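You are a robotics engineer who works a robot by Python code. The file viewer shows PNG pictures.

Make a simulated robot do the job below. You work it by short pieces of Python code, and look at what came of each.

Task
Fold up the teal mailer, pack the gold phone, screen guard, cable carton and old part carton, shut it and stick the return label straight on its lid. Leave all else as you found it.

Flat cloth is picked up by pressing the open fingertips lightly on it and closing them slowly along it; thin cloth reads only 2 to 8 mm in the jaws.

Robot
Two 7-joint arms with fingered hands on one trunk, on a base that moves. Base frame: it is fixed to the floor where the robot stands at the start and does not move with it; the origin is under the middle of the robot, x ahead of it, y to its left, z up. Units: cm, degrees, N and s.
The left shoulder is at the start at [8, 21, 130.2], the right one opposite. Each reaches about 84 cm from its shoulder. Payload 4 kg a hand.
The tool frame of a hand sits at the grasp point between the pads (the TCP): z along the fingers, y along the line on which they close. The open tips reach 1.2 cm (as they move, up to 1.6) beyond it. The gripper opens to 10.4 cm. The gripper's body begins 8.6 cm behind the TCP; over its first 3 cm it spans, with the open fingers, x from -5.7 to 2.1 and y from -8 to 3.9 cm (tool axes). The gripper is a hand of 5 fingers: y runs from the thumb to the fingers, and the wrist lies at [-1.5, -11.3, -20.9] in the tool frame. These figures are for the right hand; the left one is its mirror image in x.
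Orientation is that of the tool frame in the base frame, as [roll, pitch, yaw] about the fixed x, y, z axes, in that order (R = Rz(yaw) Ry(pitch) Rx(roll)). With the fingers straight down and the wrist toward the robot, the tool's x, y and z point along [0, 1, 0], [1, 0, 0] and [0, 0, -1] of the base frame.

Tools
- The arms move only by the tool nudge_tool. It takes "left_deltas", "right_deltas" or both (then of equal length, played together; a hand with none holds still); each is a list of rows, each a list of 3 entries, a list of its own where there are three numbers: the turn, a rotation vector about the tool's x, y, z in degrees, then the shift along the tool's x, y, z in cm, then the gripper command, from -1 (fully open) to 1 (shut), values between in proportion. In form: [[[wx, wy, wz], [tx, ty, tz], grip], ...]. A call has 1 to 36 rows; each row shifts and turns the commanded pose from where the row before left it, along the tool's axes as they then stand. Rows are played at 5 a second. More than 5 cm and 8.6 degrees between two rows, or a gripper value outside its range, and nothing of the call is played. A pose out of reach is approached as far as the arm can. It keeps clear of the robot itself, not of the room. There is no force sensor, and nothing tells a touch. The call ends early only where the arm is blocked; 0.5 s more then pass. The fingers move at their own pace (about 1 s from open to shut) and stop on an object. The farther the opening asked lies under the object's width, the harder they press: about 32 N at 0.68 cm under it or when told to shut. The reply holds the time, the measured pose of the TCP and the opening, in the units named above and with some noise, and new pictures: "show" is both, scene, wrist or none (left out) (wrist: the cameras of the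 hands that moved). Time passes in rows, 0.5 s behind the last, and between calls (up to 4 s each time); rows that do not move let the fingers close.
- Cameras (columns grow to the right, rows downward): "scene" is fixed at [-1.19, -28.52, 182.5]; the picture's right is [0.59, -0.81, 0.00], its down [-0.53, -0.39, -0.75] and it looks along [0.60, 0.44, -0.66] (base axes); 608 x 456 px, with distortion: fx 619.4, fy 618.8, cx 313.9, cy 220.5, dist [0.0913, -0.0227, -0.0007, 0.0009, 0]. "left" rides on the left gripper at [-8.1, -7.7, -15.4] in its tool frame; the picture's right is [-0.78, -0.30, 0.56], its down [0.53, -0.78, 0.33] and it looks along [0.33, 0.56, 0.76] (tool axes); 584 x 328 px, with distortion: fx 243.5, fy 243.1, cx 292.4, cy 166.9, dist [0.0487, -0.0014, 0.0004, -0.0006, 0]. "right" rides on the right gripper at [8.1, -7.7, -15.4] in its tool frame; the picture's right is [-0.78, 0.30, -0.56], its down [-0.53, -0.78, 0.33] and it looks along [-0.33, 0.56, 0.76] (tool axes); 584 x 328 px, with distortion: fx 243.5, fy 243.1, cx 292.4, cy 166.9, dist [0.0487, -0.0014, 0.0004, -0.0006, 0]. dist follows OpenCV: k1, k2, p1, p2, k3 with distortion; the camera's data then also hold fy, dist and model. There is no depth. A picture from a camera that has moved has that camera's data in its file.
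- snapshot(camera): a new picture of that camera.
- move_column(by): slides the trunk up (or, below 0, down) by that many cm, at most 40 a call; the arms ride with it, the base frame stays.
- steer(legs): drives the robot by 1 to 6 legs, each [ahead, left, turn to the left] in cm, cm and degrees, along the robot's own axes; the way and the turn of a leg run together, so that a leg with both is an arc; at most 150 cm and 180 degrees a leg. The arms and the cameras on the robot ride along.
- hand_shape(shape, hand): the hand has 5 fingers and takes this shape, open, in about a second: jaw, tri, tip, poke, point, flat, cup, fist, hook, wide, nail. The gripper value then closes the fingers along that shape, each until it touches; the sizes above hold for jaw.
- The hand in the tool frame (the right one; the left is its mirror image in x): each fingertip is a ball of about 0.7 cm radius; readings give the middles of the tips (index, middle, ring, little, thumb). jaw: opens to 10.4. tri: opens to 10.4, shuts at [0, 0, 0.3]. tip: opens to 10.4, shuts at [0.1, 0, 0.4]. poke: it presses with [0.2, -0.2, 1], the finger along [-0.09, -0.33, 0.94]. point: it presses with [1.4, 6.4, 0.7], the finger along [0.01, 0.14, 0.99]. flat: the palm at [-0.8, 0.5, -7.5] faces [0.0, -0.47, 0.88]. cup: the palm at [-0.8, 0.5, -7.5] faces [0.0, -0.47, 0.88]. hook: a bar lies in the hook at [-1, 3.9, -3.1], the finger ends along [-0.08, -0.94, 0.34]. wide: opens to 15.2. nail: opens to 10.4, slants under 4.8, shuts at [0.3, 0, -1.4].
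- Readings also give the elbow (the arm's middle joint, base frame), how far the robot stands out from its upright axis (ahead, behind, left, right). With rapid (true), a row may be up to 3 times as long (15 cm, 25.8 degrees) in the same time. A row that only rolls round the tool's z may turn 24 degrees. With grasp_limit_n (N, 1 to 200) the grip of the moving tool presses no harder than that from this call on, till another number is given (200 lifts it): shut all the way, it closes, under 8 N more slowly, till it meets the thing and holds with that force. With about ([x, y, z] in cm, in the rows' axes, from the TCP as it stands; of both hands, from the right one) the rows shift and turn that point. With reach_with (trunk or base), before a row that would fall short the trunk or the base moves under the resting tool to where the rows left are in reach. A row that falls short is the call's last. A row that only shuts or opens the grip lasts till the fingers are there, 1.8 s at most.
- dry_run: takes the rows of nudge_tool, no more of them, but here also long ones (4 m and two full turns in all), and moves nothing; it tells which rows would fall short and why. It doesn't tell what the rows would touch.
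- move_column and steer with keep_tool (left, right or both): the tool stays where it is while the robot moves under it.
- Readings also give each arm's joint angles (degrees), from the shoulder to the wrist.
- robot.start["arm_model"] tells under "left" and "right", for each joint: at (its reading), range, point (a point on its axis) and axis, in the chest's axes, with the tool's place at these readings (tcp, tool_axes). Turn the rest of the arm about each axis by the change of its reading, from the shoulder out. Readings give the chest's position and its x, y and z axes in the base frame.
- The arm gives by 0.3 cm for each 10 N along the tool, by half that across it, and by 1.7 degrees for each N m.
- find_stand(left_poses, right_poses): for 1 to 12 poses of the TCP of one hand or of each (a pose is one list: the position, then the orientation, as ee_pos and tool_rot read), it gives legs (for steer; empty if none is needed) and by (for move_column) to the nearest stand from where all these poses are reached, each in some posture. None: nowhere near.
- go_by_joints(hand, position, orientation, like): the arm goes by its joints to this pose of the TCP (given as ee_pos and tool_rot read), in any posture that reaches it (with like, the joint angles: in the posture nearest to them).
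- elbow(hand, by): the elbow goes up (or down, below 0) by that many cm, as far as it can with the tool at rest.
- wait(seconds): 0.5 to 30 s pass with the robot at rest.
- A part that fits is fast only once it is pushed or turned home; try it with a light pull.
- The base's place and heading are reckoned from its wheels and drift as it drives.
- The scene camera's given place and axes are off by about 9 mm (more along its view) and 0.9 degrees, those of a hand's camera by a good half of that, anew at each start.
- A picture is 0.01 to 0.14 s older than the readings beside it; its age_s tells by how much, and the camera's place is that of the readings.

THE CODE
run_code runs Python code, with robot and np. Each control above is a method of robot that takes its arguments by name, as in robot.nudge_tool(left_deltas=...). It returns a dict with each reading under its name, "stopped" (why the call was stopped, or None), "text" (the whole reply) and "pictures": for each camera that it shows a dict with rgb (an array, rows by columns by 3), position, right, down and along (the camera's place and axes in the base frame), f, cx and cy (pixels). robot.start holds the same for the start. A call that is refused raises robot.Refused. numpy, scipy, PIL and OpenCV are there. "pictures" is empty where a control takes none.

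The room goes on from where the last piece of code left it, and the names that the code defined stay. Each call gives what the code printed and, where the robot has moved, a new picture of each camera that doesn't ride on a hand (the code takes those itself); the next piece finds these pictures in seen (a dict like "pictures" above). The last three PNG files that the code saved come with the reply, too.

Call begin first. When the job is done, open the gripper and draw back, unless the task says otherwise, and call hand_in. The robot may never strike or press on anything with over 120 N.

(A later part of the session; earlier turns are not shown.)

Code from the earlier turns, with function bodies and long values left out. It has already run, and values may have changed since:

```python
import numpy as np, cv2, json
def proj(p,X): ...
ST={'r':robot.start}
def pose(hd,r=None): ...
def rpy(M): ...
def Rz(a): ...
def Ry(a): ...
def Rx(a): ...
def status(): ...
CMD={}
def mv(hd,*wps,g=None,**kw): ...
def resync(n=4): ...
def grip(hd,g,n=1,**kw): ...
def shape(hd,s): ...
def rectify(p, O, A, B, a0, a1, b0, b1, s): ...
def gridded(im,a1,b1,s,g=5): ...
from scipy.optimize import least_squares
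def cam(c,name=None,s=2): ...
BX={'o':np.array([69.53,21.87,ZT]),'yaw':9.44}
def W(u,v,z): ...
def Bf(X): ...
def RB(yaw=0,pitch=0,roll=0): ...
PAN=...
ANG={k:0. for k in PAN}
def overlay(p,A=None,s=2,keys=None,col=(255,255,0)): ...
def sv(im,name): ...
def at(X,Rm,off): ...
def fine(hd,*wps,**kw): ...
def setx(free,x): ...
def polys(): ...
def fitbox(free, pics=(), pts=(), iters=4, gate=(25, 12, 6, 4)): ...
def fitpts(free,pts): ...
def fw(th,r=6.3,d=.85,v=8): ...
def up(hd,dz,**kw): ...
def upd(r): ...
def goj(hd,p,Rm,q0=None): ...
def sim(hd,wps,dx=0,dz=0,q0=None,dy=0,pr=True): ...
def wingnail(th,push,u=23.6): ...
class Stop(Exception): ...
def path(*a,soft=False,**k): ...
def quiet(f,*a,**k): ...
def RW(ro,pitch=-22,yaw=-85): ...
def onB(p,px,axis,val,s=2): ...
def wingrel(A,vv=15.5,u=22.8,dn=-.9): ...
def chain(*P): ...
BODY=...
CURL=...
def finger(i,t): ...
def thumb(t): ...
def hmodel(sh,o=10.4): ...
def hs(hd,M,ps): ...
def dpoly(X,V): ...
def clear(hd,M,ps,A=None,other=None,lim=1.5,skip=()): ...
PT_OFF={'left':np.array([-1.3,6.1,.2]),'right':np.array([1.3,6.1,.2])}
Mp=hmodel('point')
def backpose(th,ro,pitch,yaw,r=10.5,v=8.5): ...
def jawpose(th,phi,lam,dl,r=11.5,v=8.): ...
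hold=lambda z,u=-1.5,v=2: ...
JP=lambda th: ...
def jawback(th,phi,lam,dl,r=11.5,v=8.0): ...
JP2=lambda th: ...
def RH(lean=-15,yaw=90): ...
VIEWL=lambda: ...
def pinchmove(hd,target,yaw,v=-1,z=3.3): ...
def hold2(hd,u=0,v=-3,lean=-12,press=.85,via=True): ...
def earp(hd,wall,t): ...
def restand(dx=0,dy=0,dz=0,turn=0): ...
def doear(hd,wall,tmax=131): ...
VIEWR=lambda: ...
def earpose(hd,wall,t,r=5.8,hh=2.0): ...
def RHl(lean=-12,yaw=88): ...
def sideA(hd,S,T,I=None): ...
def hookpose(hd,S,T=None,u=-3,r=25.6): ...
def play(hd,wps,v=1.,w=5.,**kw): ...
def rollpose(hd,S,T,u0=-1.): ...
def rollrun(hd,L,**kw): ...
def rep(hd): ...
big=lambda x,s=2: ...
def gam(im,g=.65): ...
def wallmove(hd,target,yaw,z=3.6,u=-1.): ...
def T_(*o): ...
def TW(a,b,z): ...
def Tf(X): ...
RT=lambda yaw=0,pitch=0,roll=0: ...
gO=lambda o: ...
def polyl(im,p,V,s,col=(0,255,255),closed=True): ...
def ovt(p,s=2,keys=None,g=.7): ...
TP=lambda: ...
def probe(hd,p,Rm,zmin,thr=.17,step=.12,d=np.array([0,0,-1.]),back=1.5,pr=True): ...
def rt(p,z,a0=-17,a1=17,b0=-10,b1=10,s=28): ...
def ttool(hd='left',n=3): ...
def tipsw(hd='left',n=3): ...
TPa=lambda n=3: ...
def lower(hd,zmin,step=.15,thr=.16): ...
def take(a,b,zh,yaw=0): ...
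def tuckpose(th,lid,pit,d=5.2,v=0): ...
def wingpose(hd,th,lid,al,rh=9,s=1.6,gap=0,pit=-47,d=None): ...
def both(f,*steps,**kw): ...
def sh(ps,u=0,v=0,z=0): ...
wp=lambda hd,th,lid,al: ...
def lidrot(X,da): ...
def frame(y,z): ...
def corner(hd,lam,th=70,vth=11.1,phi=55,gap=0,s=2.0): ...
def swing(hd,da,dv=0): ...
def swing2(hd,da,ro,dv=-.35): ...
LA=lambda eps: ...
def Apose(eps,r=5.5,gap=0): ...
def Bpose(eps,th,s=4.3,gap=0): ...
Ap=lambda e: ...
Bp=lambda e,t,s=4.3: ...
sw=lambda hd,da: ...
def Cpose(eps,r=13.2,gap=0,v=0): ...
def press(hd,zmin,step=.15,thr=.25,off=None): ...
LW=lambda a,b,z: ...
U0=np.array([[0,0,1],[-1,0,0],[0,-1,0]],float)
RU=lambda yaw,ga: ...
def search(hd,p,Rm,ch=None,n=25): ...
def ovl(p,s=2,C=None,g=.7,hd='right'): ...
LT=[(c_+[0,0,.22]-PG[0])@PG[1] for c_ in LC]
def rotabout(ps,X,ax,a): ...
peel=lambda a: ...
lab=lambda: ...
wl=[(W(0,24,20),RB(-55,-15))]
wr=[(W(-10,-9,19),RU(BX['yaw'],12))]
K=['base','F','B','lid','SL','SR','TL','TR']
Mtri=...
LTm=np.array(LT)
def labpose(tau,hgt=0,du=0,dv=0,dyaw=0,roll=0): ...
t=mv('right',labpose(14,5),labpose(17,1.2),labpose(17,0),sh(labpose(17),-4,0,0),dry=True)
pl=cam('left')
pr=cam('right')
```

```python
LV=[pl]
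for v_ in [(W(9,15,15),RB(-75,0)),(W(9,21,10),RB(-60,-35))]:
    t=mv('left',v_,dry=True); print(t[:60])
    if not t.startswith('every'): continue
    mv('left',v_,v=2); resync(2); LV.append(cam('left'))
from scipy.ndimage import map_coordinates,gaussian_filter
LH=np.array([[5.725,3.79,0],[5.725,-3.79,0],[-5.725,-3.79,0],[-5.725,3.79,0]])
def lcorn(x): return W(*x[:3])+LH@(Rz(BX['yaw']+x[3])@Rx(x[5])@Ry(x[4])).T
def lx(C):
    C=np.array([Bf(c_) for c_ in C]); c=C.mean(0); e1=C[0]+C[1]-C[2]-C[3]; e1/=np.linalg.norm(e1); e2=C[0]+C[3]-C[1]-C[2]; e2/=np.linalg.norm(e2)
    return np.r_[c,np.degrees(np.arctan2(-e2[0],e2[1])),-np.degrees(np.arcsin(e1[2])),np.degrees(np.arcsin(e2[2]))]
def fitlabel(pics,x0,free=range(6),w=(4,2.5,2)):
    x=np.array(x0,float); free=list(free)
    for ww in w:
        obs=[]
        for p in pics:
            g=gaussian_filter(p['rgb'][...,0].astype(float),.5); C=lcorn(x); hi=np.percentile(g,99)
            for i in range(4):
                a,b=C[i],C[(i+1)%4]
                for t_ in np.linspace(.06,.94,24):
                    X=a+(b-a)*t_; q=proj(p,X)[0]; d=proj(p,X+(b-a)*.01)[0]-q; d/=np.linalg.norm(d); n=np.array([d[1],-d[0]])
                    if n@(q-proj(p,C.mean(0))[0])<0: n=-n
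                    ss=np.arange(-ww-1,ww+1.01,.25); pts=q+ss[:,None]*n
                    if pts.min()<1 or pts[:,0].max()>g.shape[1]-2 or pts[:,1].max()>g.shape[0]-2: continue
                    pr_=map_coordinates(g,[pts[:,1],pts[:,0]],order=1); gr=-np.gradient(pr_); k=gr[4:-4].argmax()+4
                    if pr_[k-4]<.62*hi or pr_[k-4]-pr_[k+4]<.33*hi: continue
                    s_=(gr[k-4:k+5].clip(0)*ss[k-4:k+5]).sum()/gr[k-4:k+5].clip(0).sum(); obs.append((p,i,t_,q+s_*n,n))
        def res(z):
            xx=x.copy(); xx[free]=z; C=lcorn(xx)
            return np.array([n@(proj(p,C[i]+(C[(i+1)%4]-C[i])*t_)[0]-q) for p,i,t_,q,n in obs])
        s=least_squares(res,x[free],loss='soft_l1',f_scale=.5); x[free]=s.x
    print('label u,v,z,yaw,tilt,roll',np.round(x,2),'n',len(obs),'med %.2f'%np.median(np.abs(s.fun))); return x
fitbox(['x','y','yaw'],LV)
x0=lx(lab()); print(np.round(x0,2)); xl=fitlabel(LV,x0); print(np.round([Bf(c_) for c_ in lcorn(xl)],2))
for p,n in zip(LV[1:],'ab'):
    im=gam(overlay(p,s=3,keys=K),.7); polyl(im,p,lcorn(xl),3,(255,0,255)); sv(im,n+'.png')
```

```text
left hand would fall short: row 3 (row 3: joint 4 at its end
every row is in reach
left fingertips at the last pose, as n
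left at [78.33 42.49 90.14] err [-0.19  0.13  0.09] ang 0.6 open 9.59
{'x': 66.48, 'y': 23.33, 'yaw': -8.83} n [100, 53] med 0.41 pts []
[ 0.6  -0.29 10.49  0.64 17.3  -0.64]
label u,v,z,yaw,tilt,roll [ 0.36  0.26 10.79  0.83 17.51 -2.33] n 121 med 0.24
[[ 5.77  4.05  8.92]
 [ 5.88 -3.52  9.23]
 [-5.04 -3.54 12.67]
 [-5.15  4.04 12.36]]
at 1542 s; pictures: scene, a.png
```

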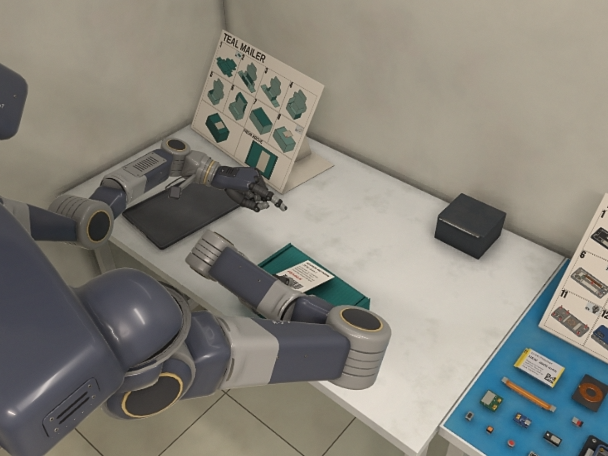

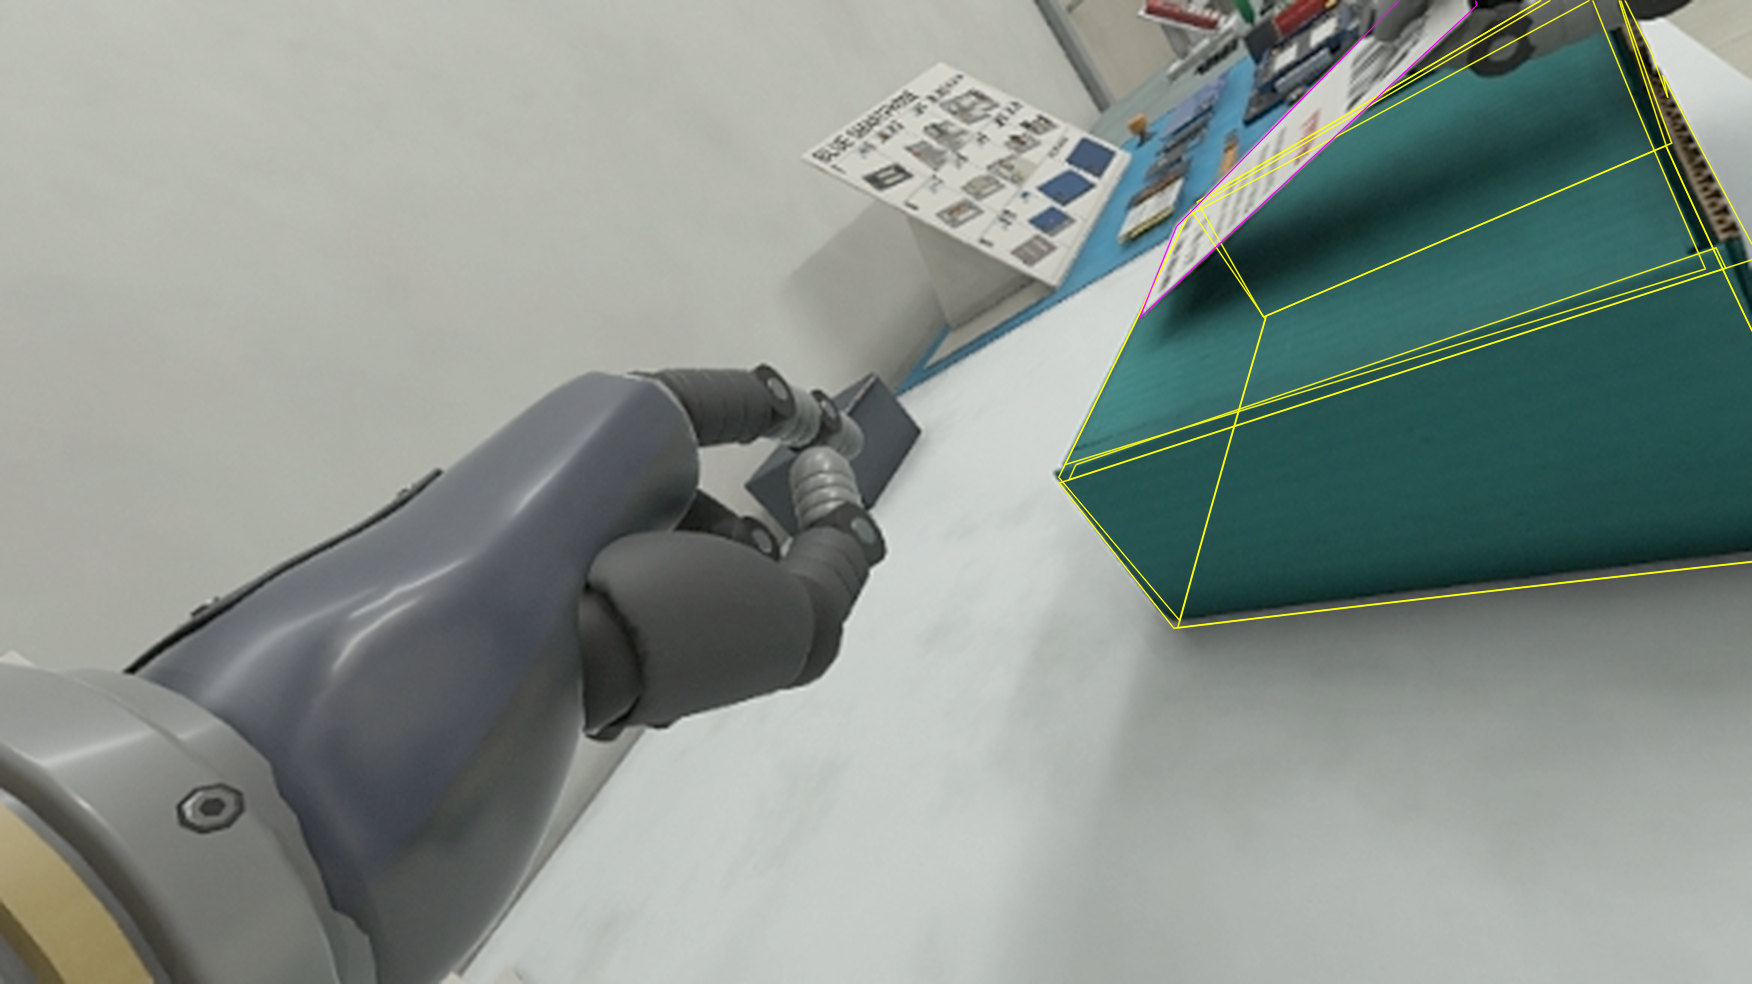

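```python
vt=(W(5,9,19),RB(-5,5))
print(clear('left',Mp,vt,other=(Mtri,CMD['right']),lim=10,skip=tuple(PAN)))
t=mv('left',(W(7,18,19),RB(-35,-5)),vt,dry=True); print(t[:60]); assert t.startswith('every')
mv('left',(W(7,18,19),RB(-35,-5)),vt,v=2); resync(2); pt=cam('left'); LV.append(pt); print(np.round(Bf(pt['position']),1))
xl=fitlabel(LV,xl); print(np.round([Bf(c_) for c_ in lcorn(xl)],2))
im=gam(overlay(pt,s=3,keys=K),.7); polyl(im,pt,lcorn(xl),3,(255,0,255)); sv(im,'a.png')
Rb_=Rz(BX['yaw'])
sv(gridded(gam(rectify(pt,W(0,0,7.7),Rb_[:,0],Rb_[:,1],-9,10,-13,13,40),.6),10,13,40,1),'b.png')
```

```text
{}
every row is in reach
left fingertips at the last pose, as n
left at [72.78 31.39 98.97] err [-0.03 -0.06 -0.08] ang 0.6 open 9.59
[-2.4  0.5 35.1]
label u,v,z,yaw,tilt,roll [ 0.5   0.24 10.73  1.6  17.02 -2.  ] n 145 med 0.29
[[ 5.87  4.12  8.93]
 [ 6.08 -3.46  9.19]
 [-4.86 -3.64 12.54]
 [-5.08  3.93 12.28]]
at 1546 s; pictures: scene, a.png, b.png
```

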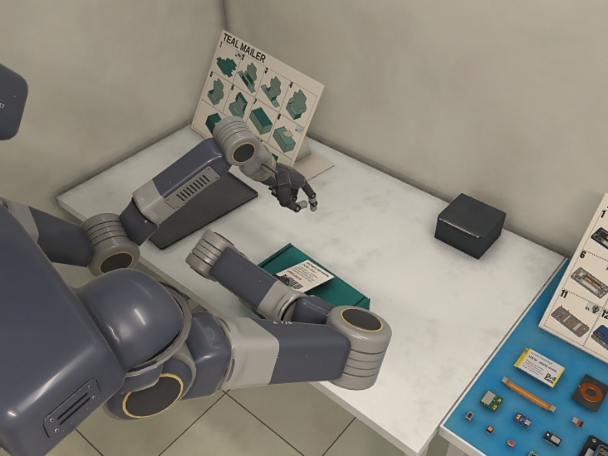

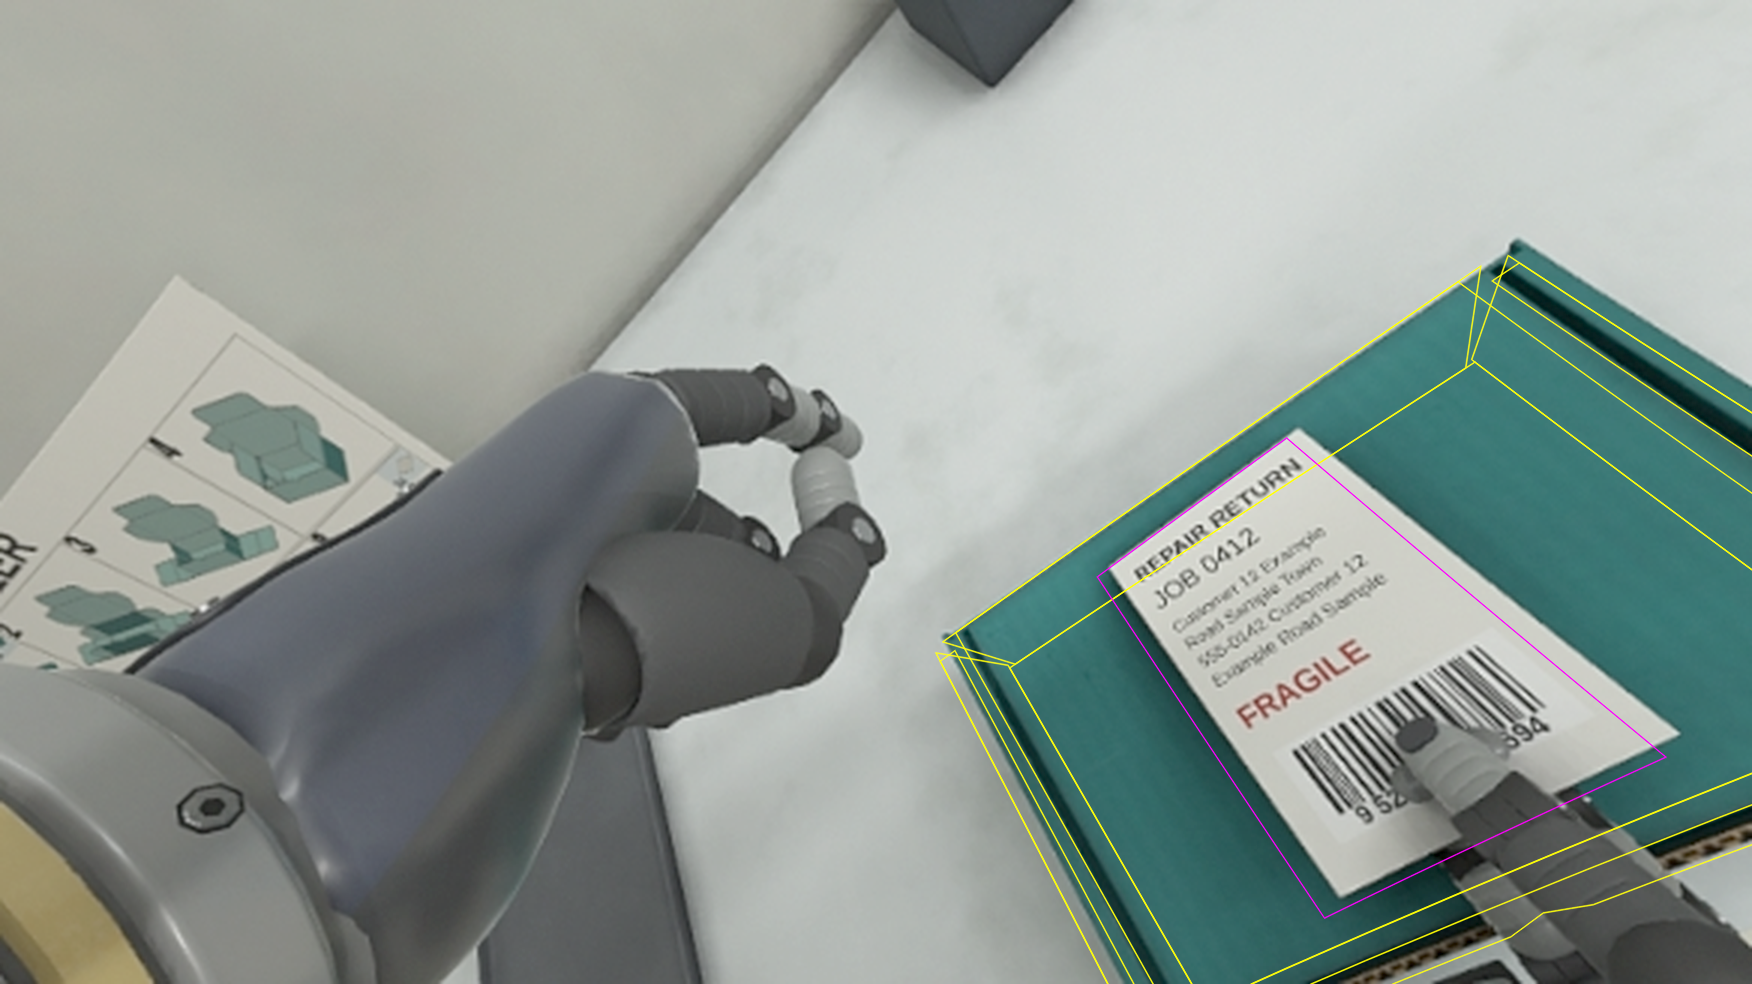

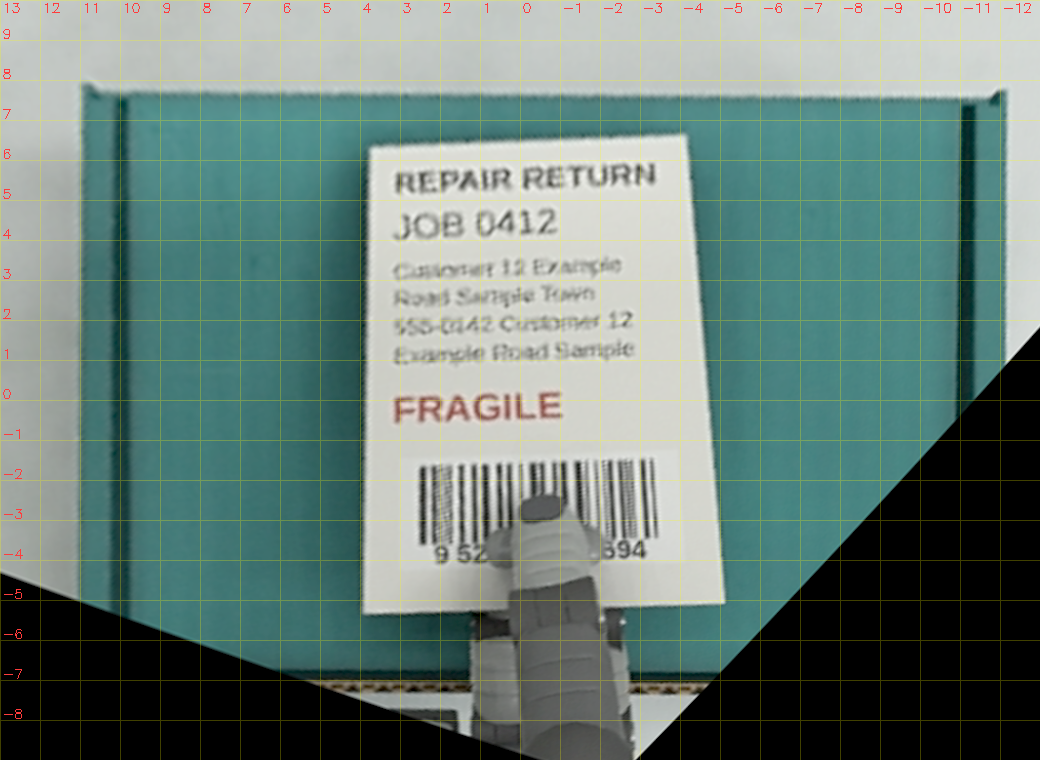

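```python
resync(3)
Rl=Rz(BX['yaw']+1.6)@Rx(-2)@Ry(17); Rd=Rz(BX['yaw']-.1)@Ry(17); Q=Rd@Rl.T
E=(lcorn(xl)[0]+lcorn(xl)[1])/2; p,Rm=CMD['right']
tgt=(E+Q@(p-E)+Rb_@[.09,-.4,-.8],Q@Rm)
fine('right',tgt,v=.3,w=1); resync(2)
pt=cam('left')
def topview(p,name):
    sv(gridded(gam(rectify(p,W(0,0,7.7),Rb_[:,0],Rb_[:,1],-9,10,-13,13,40),.6),10,13,40,1),name)
topview(pt,'b.png')
mv('left',(W(7,18,19),RB(-35,-5)),(W(6,21,10),RB(-62,-35)),v=2); resync(2); ps_=cam('left'); sv(gam(big(ps_,4),.7)[0:800,1300:2336],'a.png')
xl2=fitlabel([ps_],xl+[.1,-.4,-.8,-1.7,0,2]); print(np.round([Bf(c_) for c_ in lcorn(xl2)],2))
```

```text
right at [62.49 23.42 91.24] err [-0.12  0.15 -0.06] ang 0.2 open 0.02
left at [75.53 43.23 89.61] err [-0.11  0.07 -0.44] ang 0.6 open 9.59
label u,v,z,yaw,tilt,roll [ 0.53 -0.43  9.64 -0.97 17.22 -3.52] n 71 med 0.05
[[ 6.06  3.15  7.71]
 [ 5.93 -4.41  8.18]
 [-5.   -4.02 11.56]
 [-4.87  3.55 11.1 ]]
at 1554 s; pictures: scene, b.png, a.png
```

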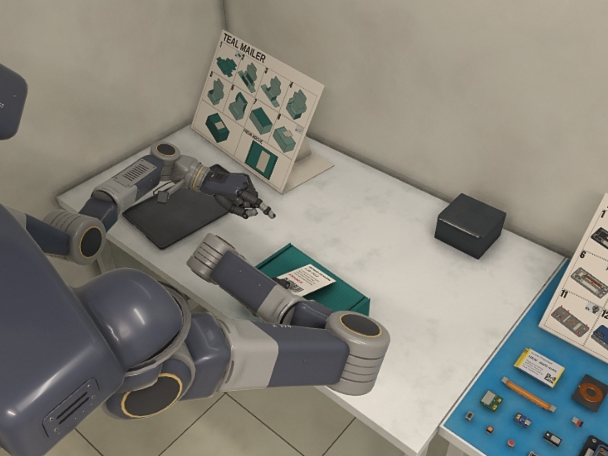

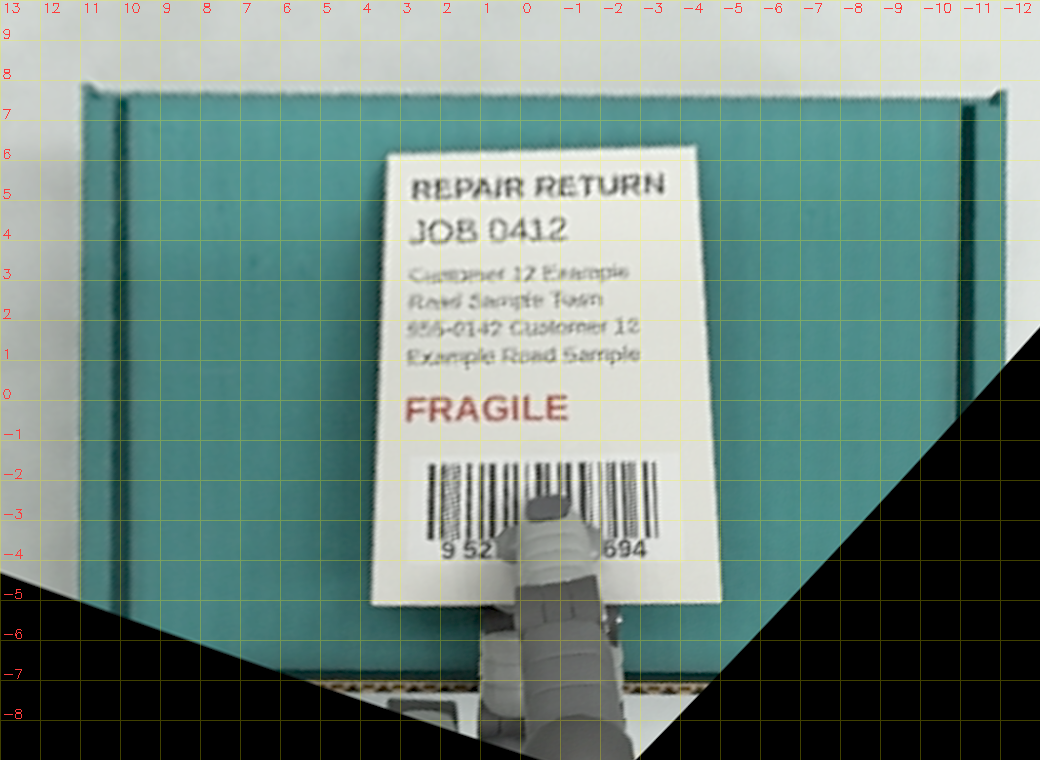

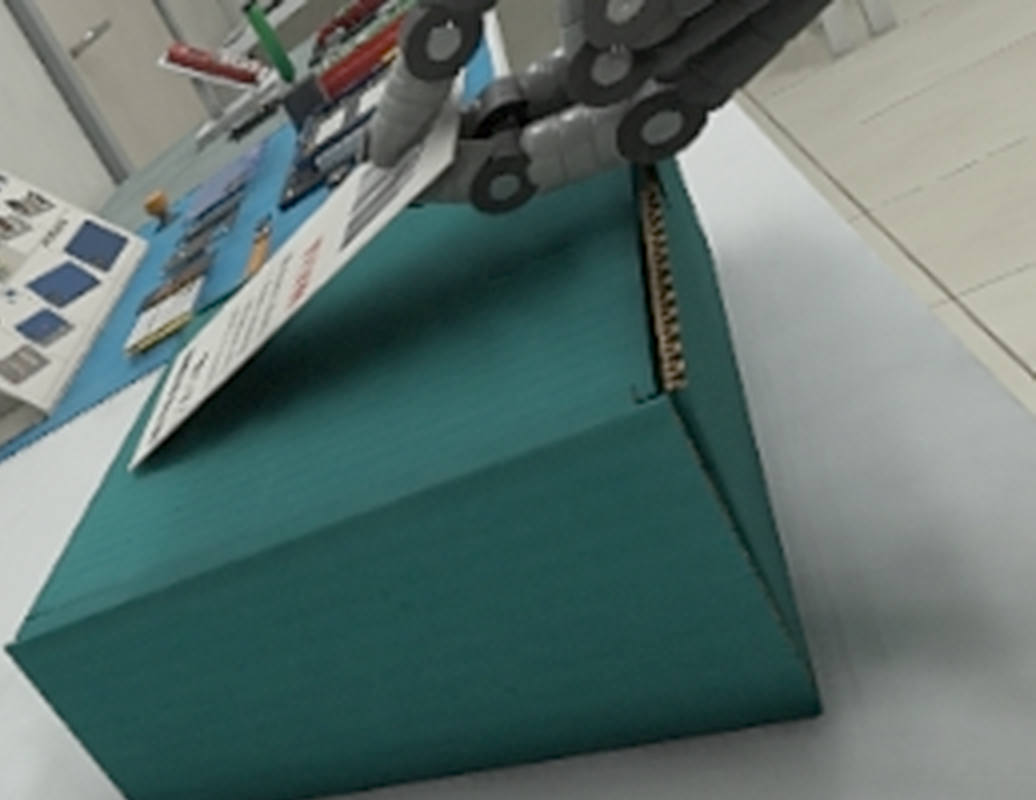

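```python
C2=lcorn(xl2); ax=(C2[0]+C2[1]-C2[2]-C2[3]); ax/=np.linalg.norm(ax)
ps=rotabout(CMD['right'],(C2[0]+C2[1])/2,ax,2.5)
mv('right',sh(ps,0,0,-.22),v=.2,w=1)
RP=RB(-65,-8); pin=lambda u,v,z,Rm=None:at(W(u,v,z),RP if Rm is None else Rm,PT_OFF['left'])
print(clear('left',Mp,pin(5.45,-.3,8.4),other=(Mtri,CMD['right']),lim=6,skip=('tuck','WL','WR','BeL','BeR','FeL','FeR')))
way=[pin(6,12,14),pin(5.45,-.3,12),pin(5.45,-.3,9.4)]
t=mv('left',*way,pin(5.45,-.3,8.2),dry=True); print(t[:60]); assert t.startswith('every')
fine('left',*way,v=1.2); resync(2); print(np.round(Bf(tipsw('left')[0]),2))
pl=cam('left'); pr=cam('right'); sv(gam(big(pl),.7),'a.png'); sv(gam(big(pr),.7),'b.png')
```

```text
right at [62.54 23.27 91.02] err [-0.13 -0.12 -0.03] ang 0.3 open 0.02
{'B': (1.6, (-1, 6, 0)), 'lid': (-0.0, (-1, 6, 0)), 'SL': (5.0, (2, 0, -4)), 'TL': (4.4, (2, 0, -4)), 'IL': (4.4, (2, 0, -4))}
every row is in reach
left fingertips at the last pose, as n
left at [71.28 28.3  88.65] err [-0.08 -0.19 -0.01] ang 0.2 open 9.59
[ 5.29 -0.48  9.5 ]
at 1563 s; pictures: scene, a.png, b.png
```

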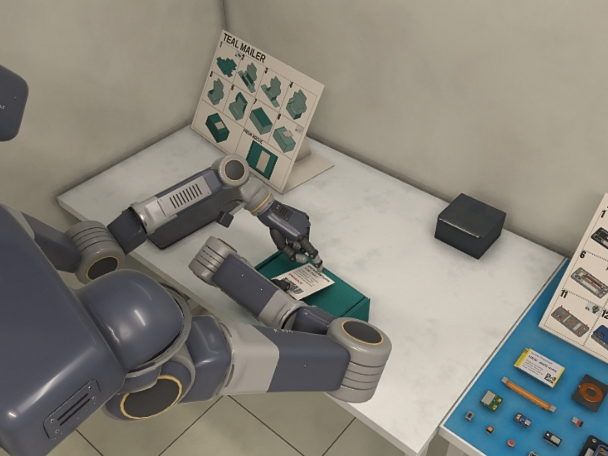

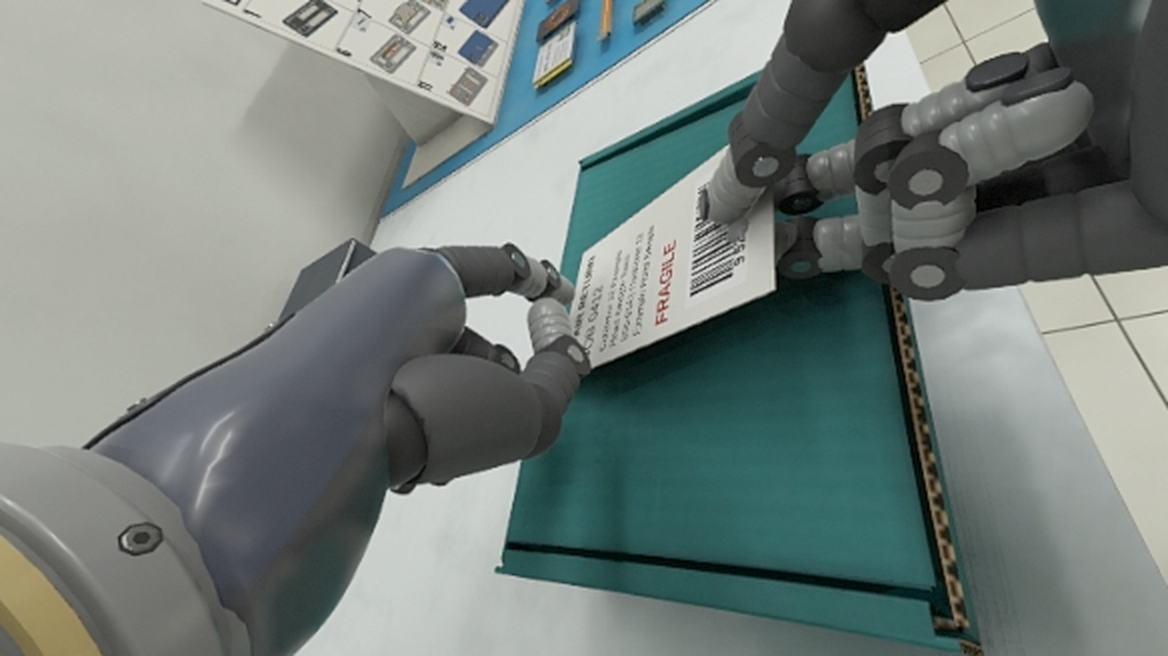

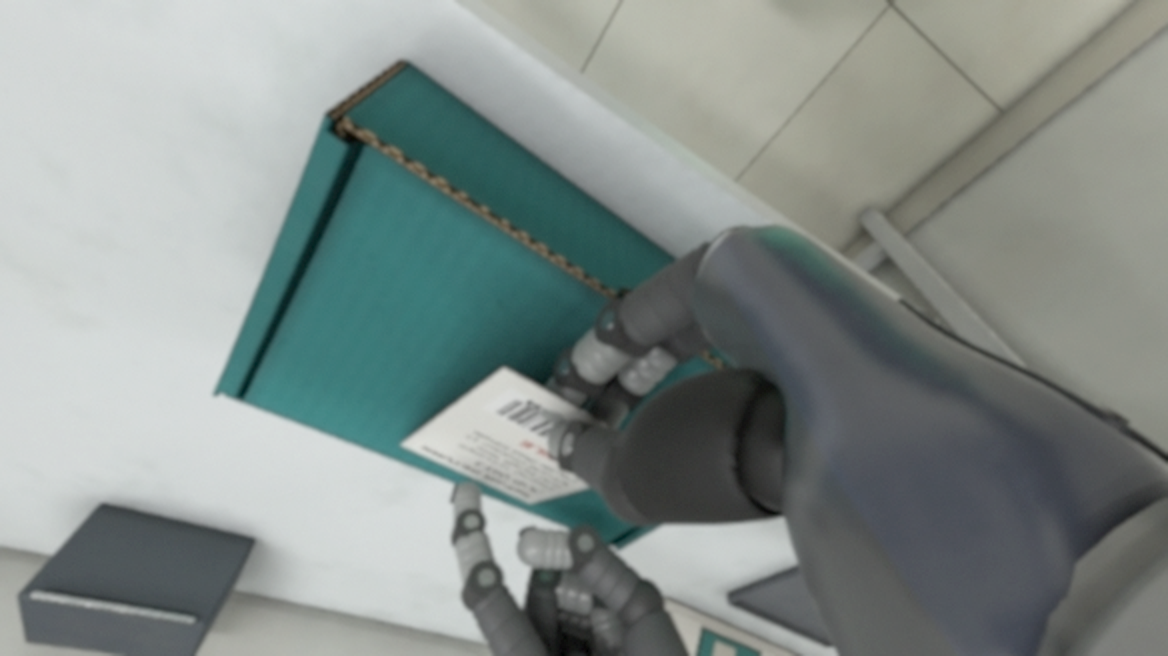

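```python
mv('left',sh(CMD['left'],-.08,0,-.5),v=.2)
press('left',CMD['left'][0][2]-1.1,step=.12,thr=.2)
pl=cam('left'); pr=cam('right'); sv(gam(big(pl,4),.7)[200:900,1000:1900],'a.png'); sv(gam(big(pr,4),.7)[600:1200,700:1400],'b.png')
print(np.round(Bf(tipsw('left')[0]),2))
```

```text
left at [71.35 28.29 88.26] err [ 0.14 -0.03  0.07] ang 0.0 open 9.59
[(8.86, -0.09), (8.84, 0.01), (8.62, -0.09), (8.56, -0.12), (8.71, 0.15), (8.55, 0.1), (8.35, 0.07), (8.34, 0.04), (8.27, 0.17), (8.26, 0.28)]
[ 5.44 -0.56  8.3 ]
at 1573 s; pictures: scene, a.png, b.png
```

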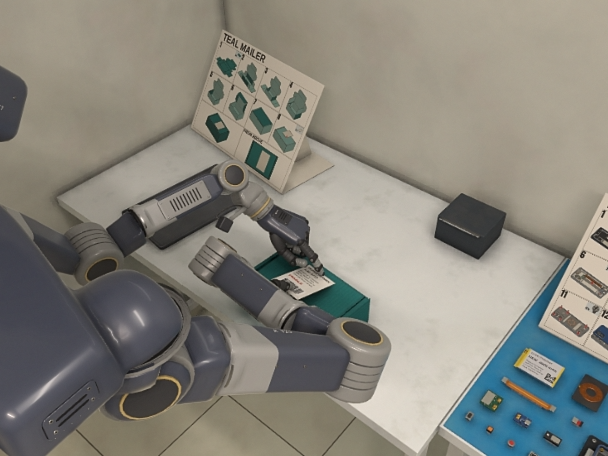

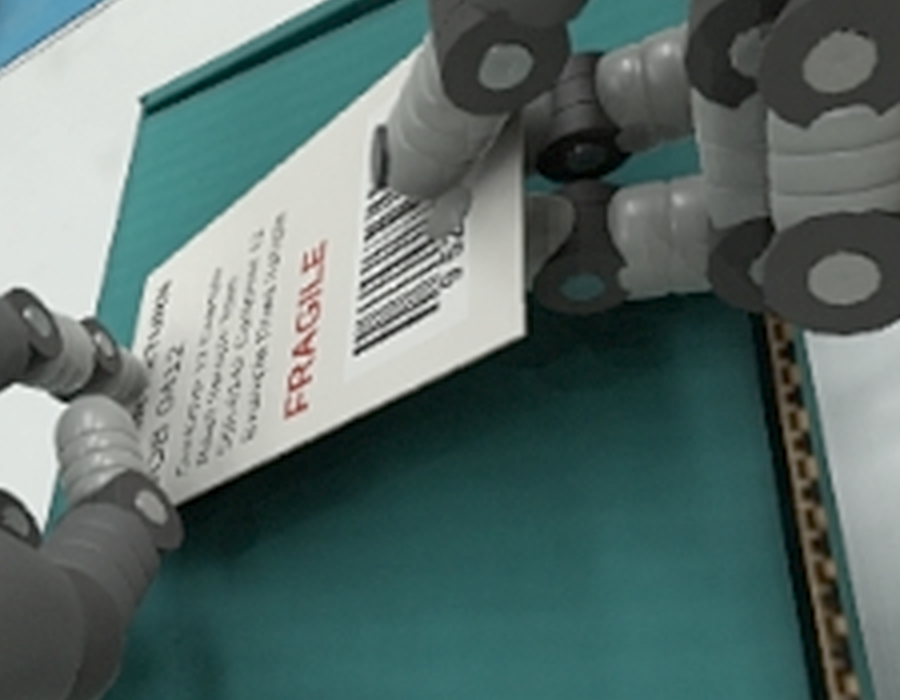

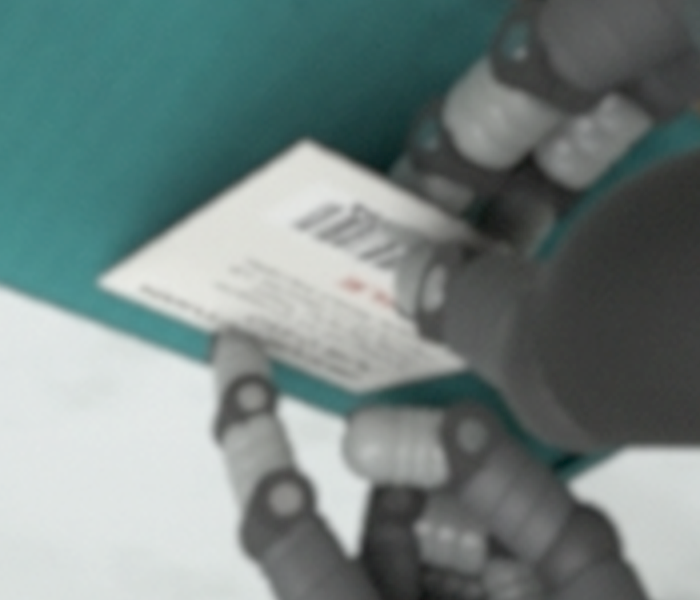

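```python
mv('right',sh(CMD['right'],0,0,.25),v=.1,g=gO(1.3)); grip('right',gO(1.3),3); print(ST['r']['right_opening'])
pl0=cam('left')
mv('right',sh(CMD['right'],-1.2,0,-.1),v=.15); pl1=cam('left')
mv('right',sh(CMD['right'],-2,0,0),v=.15); upd(robot.wait(seconds=1))
pl=cam('left'); pr=cam('right')
sv(np.hstack([gam(big(p,3),.7)[100:800,750:1400] for p in (pl0,pl1,pl)]),'a.png'); sv(gam(big(pr),.7),'b.png')
```

```text
right at [62.52 23.27 91.27] err [0.01 0.02 0.  ] ang 0.1 open 1.46
1.52
right at [61.41 23.48 91.18] err [0.08 0.05 0.01] ang 0.2 open 1.49
right at [59.43 23.74 91.16] err [ 0.08 -0.   -0.01] ang 0.2 open 1.49
at 1582 s; pictures: scene, a.png, b.png
```

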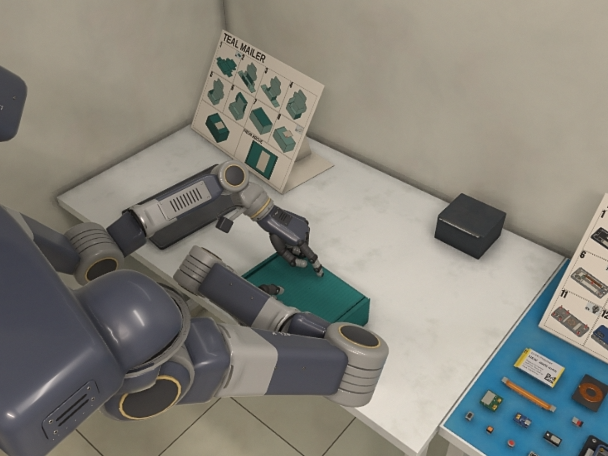

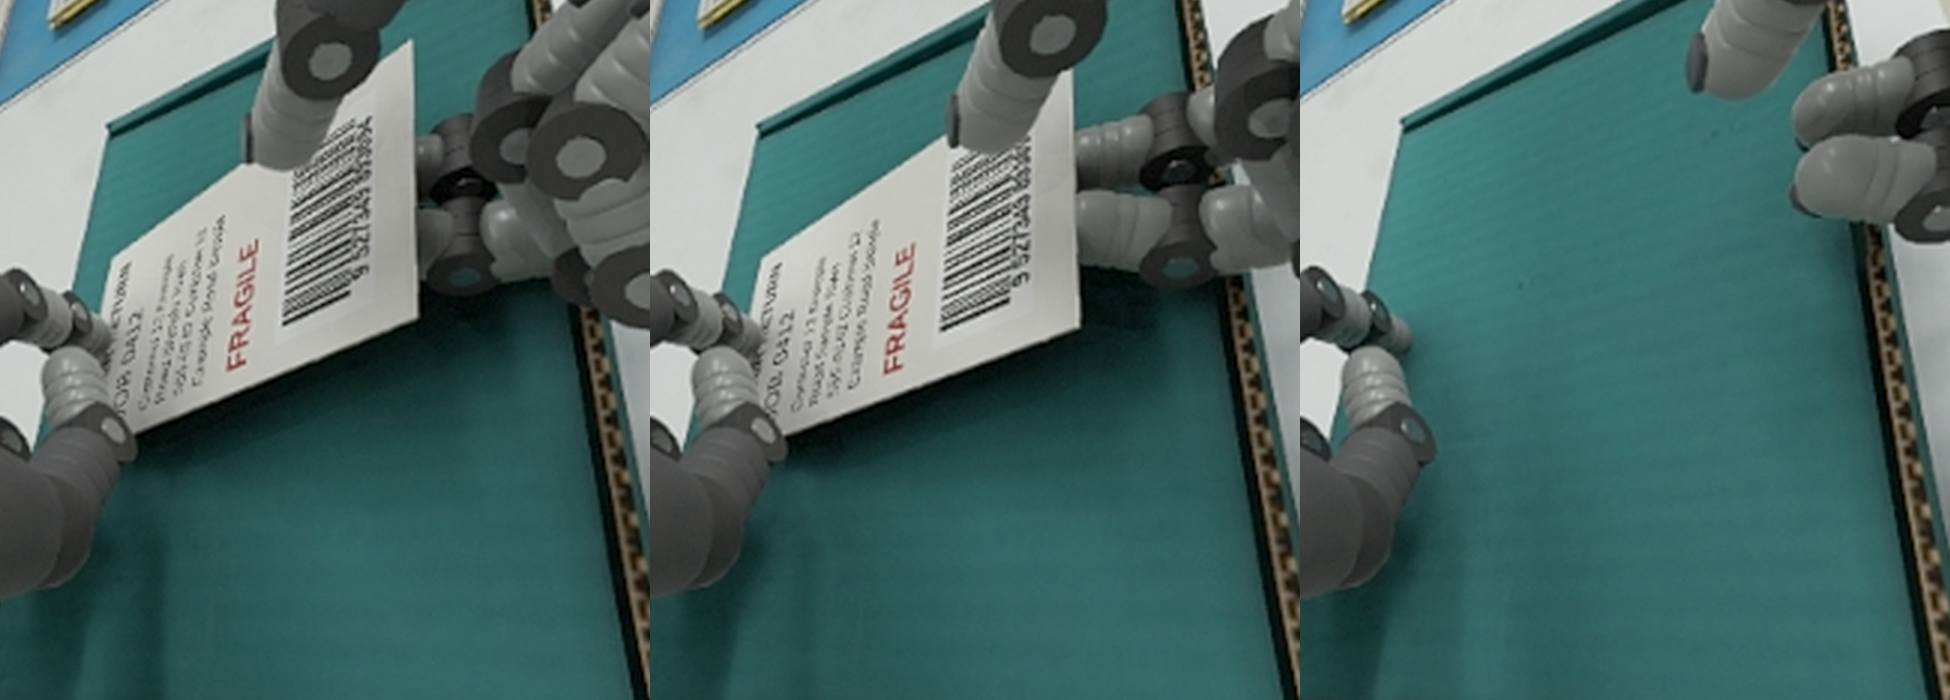

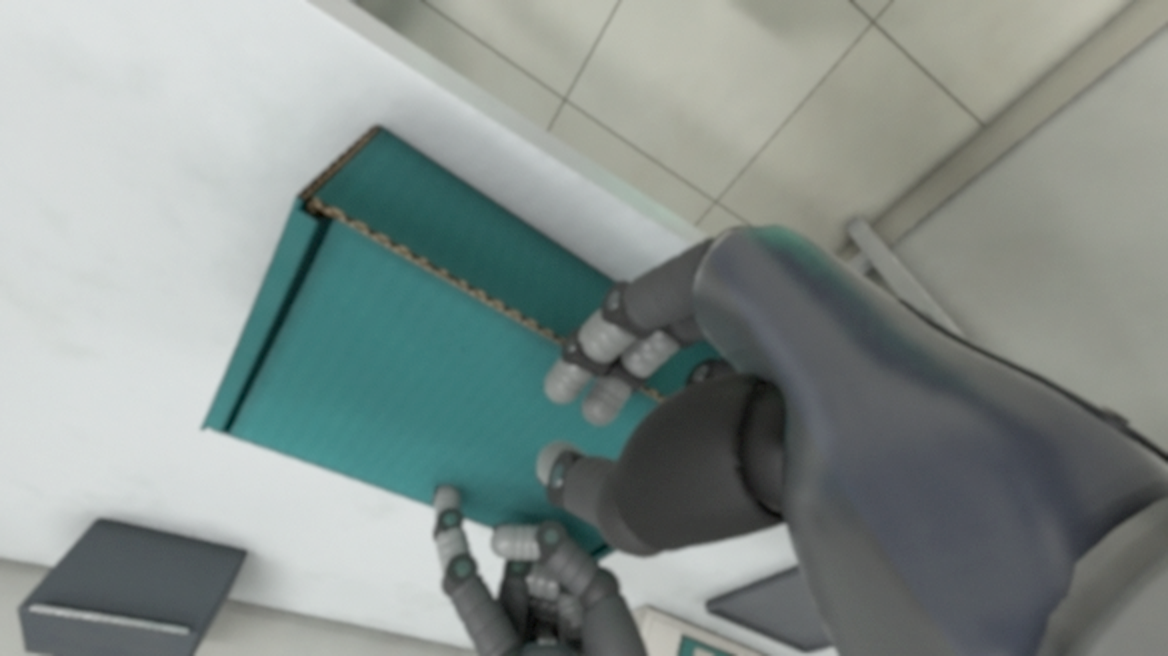

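```python
print(np.round(Bf(tipsw('left')[0]),2), np.round(pose('left')[0]-CMD['left'][0],2))
ims=[]
for dz in (.2,.25,.5):
    quiet(up,'left',dz,v=.1); upd(robot.wait(seconds=.5)); ims.append(gam(big(cam('left'),3),.7)[100:900,750:1400]); print(np.round(Bf(tipsw('left',2)[0]),2))
sv(np.hstack(ims),'a.png'); s=cam('scene','b.png')
```

```text
[ 5.28 -0.41  8.01] [0.11 0.13 0.12]
[ 5.31 -0.5   8.06]
[ 5.18 -0.72  8.27]
[ 5.35 -0.65  8.78]
at 1591 s; pictures: scene, a.png, b.png
```

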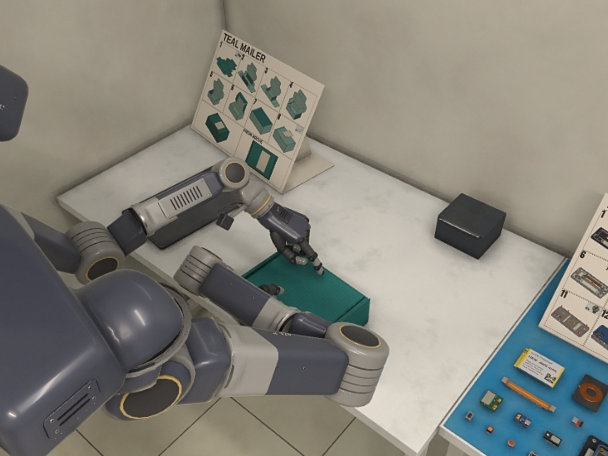

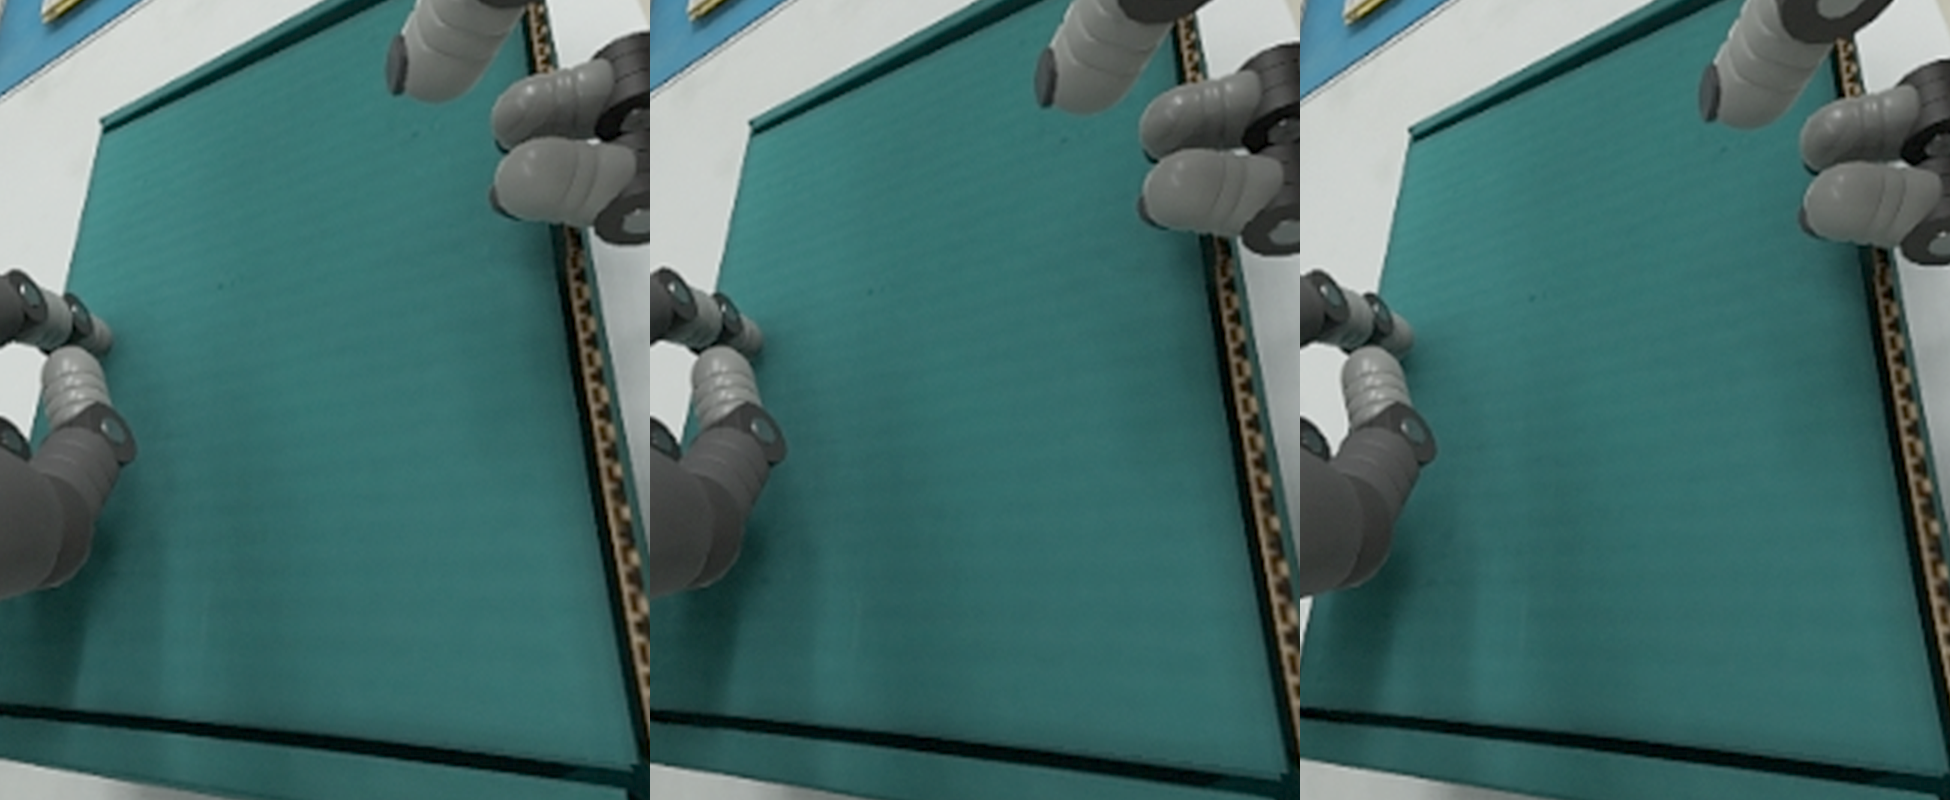

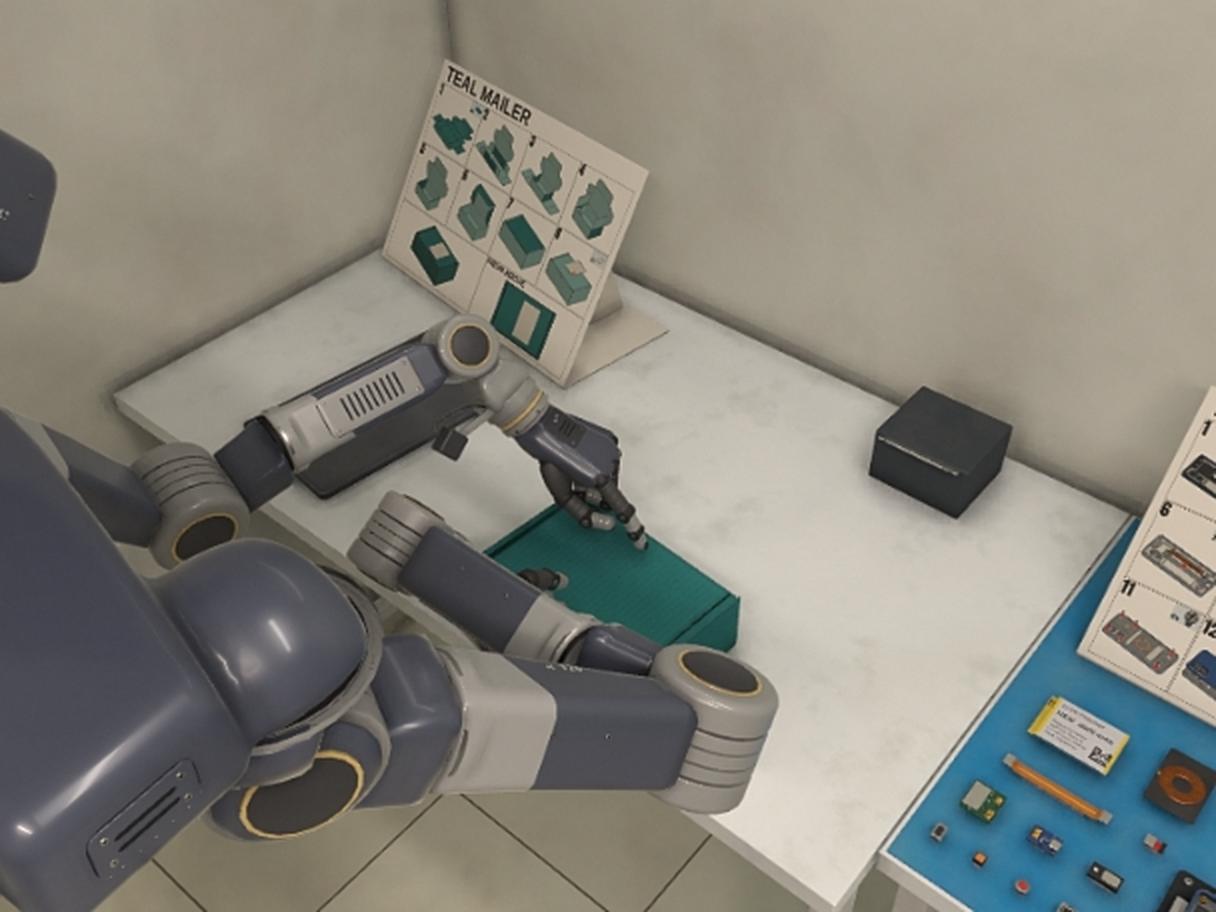

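```python
up('left',6,v=1.5)
mv('right',sh(CMD['right'],-2,0,2),sh(CMD['right'],-4,-10,8),v=1.5)
S=[]
for v_ in [(W(5,9,19),RB(-5,5)),(W(-8,14,20),RB(-50,5)),(W(-16,12,18),RB(-75,15))]:
    t=mv('left',v_,dry=True)
    if not t.startswith('every'): print(t[:100]); continue
    cl=clear('left',Mp,v_,other=(Mtri,CMD['right']),lim=4); print(cl)
    if cl: continue
    mv('left',v_,v=2.5); resync(1); S.append(cam('left'))
for p,n in zip(S,'abc'): sv(gam(big(p),.7),n+'.png')
status()
```

```text
left at [71.28 28.23 94.05] err [ 0.07 -0.09  0.11] ang 0.1 open 0.0
right at [54.08 14.37 99.14] err [ 0.22 -0.1  -0.03] ang 0.1 open 1.49
{}
left at [72.91 31.33 99.13] err [ 0.1  -0.12  0.08] ang 0.4 open 0.0
{}
left at [ 60.56  38.53 100.08] err [-0.17  0.14  0.03] ang 0.4 open 0.0
{}
left at [52.58 37.61 97.96] err [ 0.06 -0.03 -0.09] ang 0.4 open 0.0
left [52.57, 37.61, 97.95] [-165.2, -0.3, 6.4] point open 0.0 q [5.2, 37.7, -29.0, 101.8, 41.4, -116.0, -38.8] elb [34.54, 56.1, 99.9]
right [54.1, 14.28, 99.04] [-110.9, 4.1, -101.1] tri open 1.49 q [52.2, 71.4, -103.6, 132.0, 33.8, -90.2, -86.7] elb [34.21, -12.19, 115.17]
base [9.64, 32.07, 0.5] chest [12.48, 32.15, 124.82] t 1602.3
at 1602 s; pictures: scene, a.png, b.png, c.png
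```

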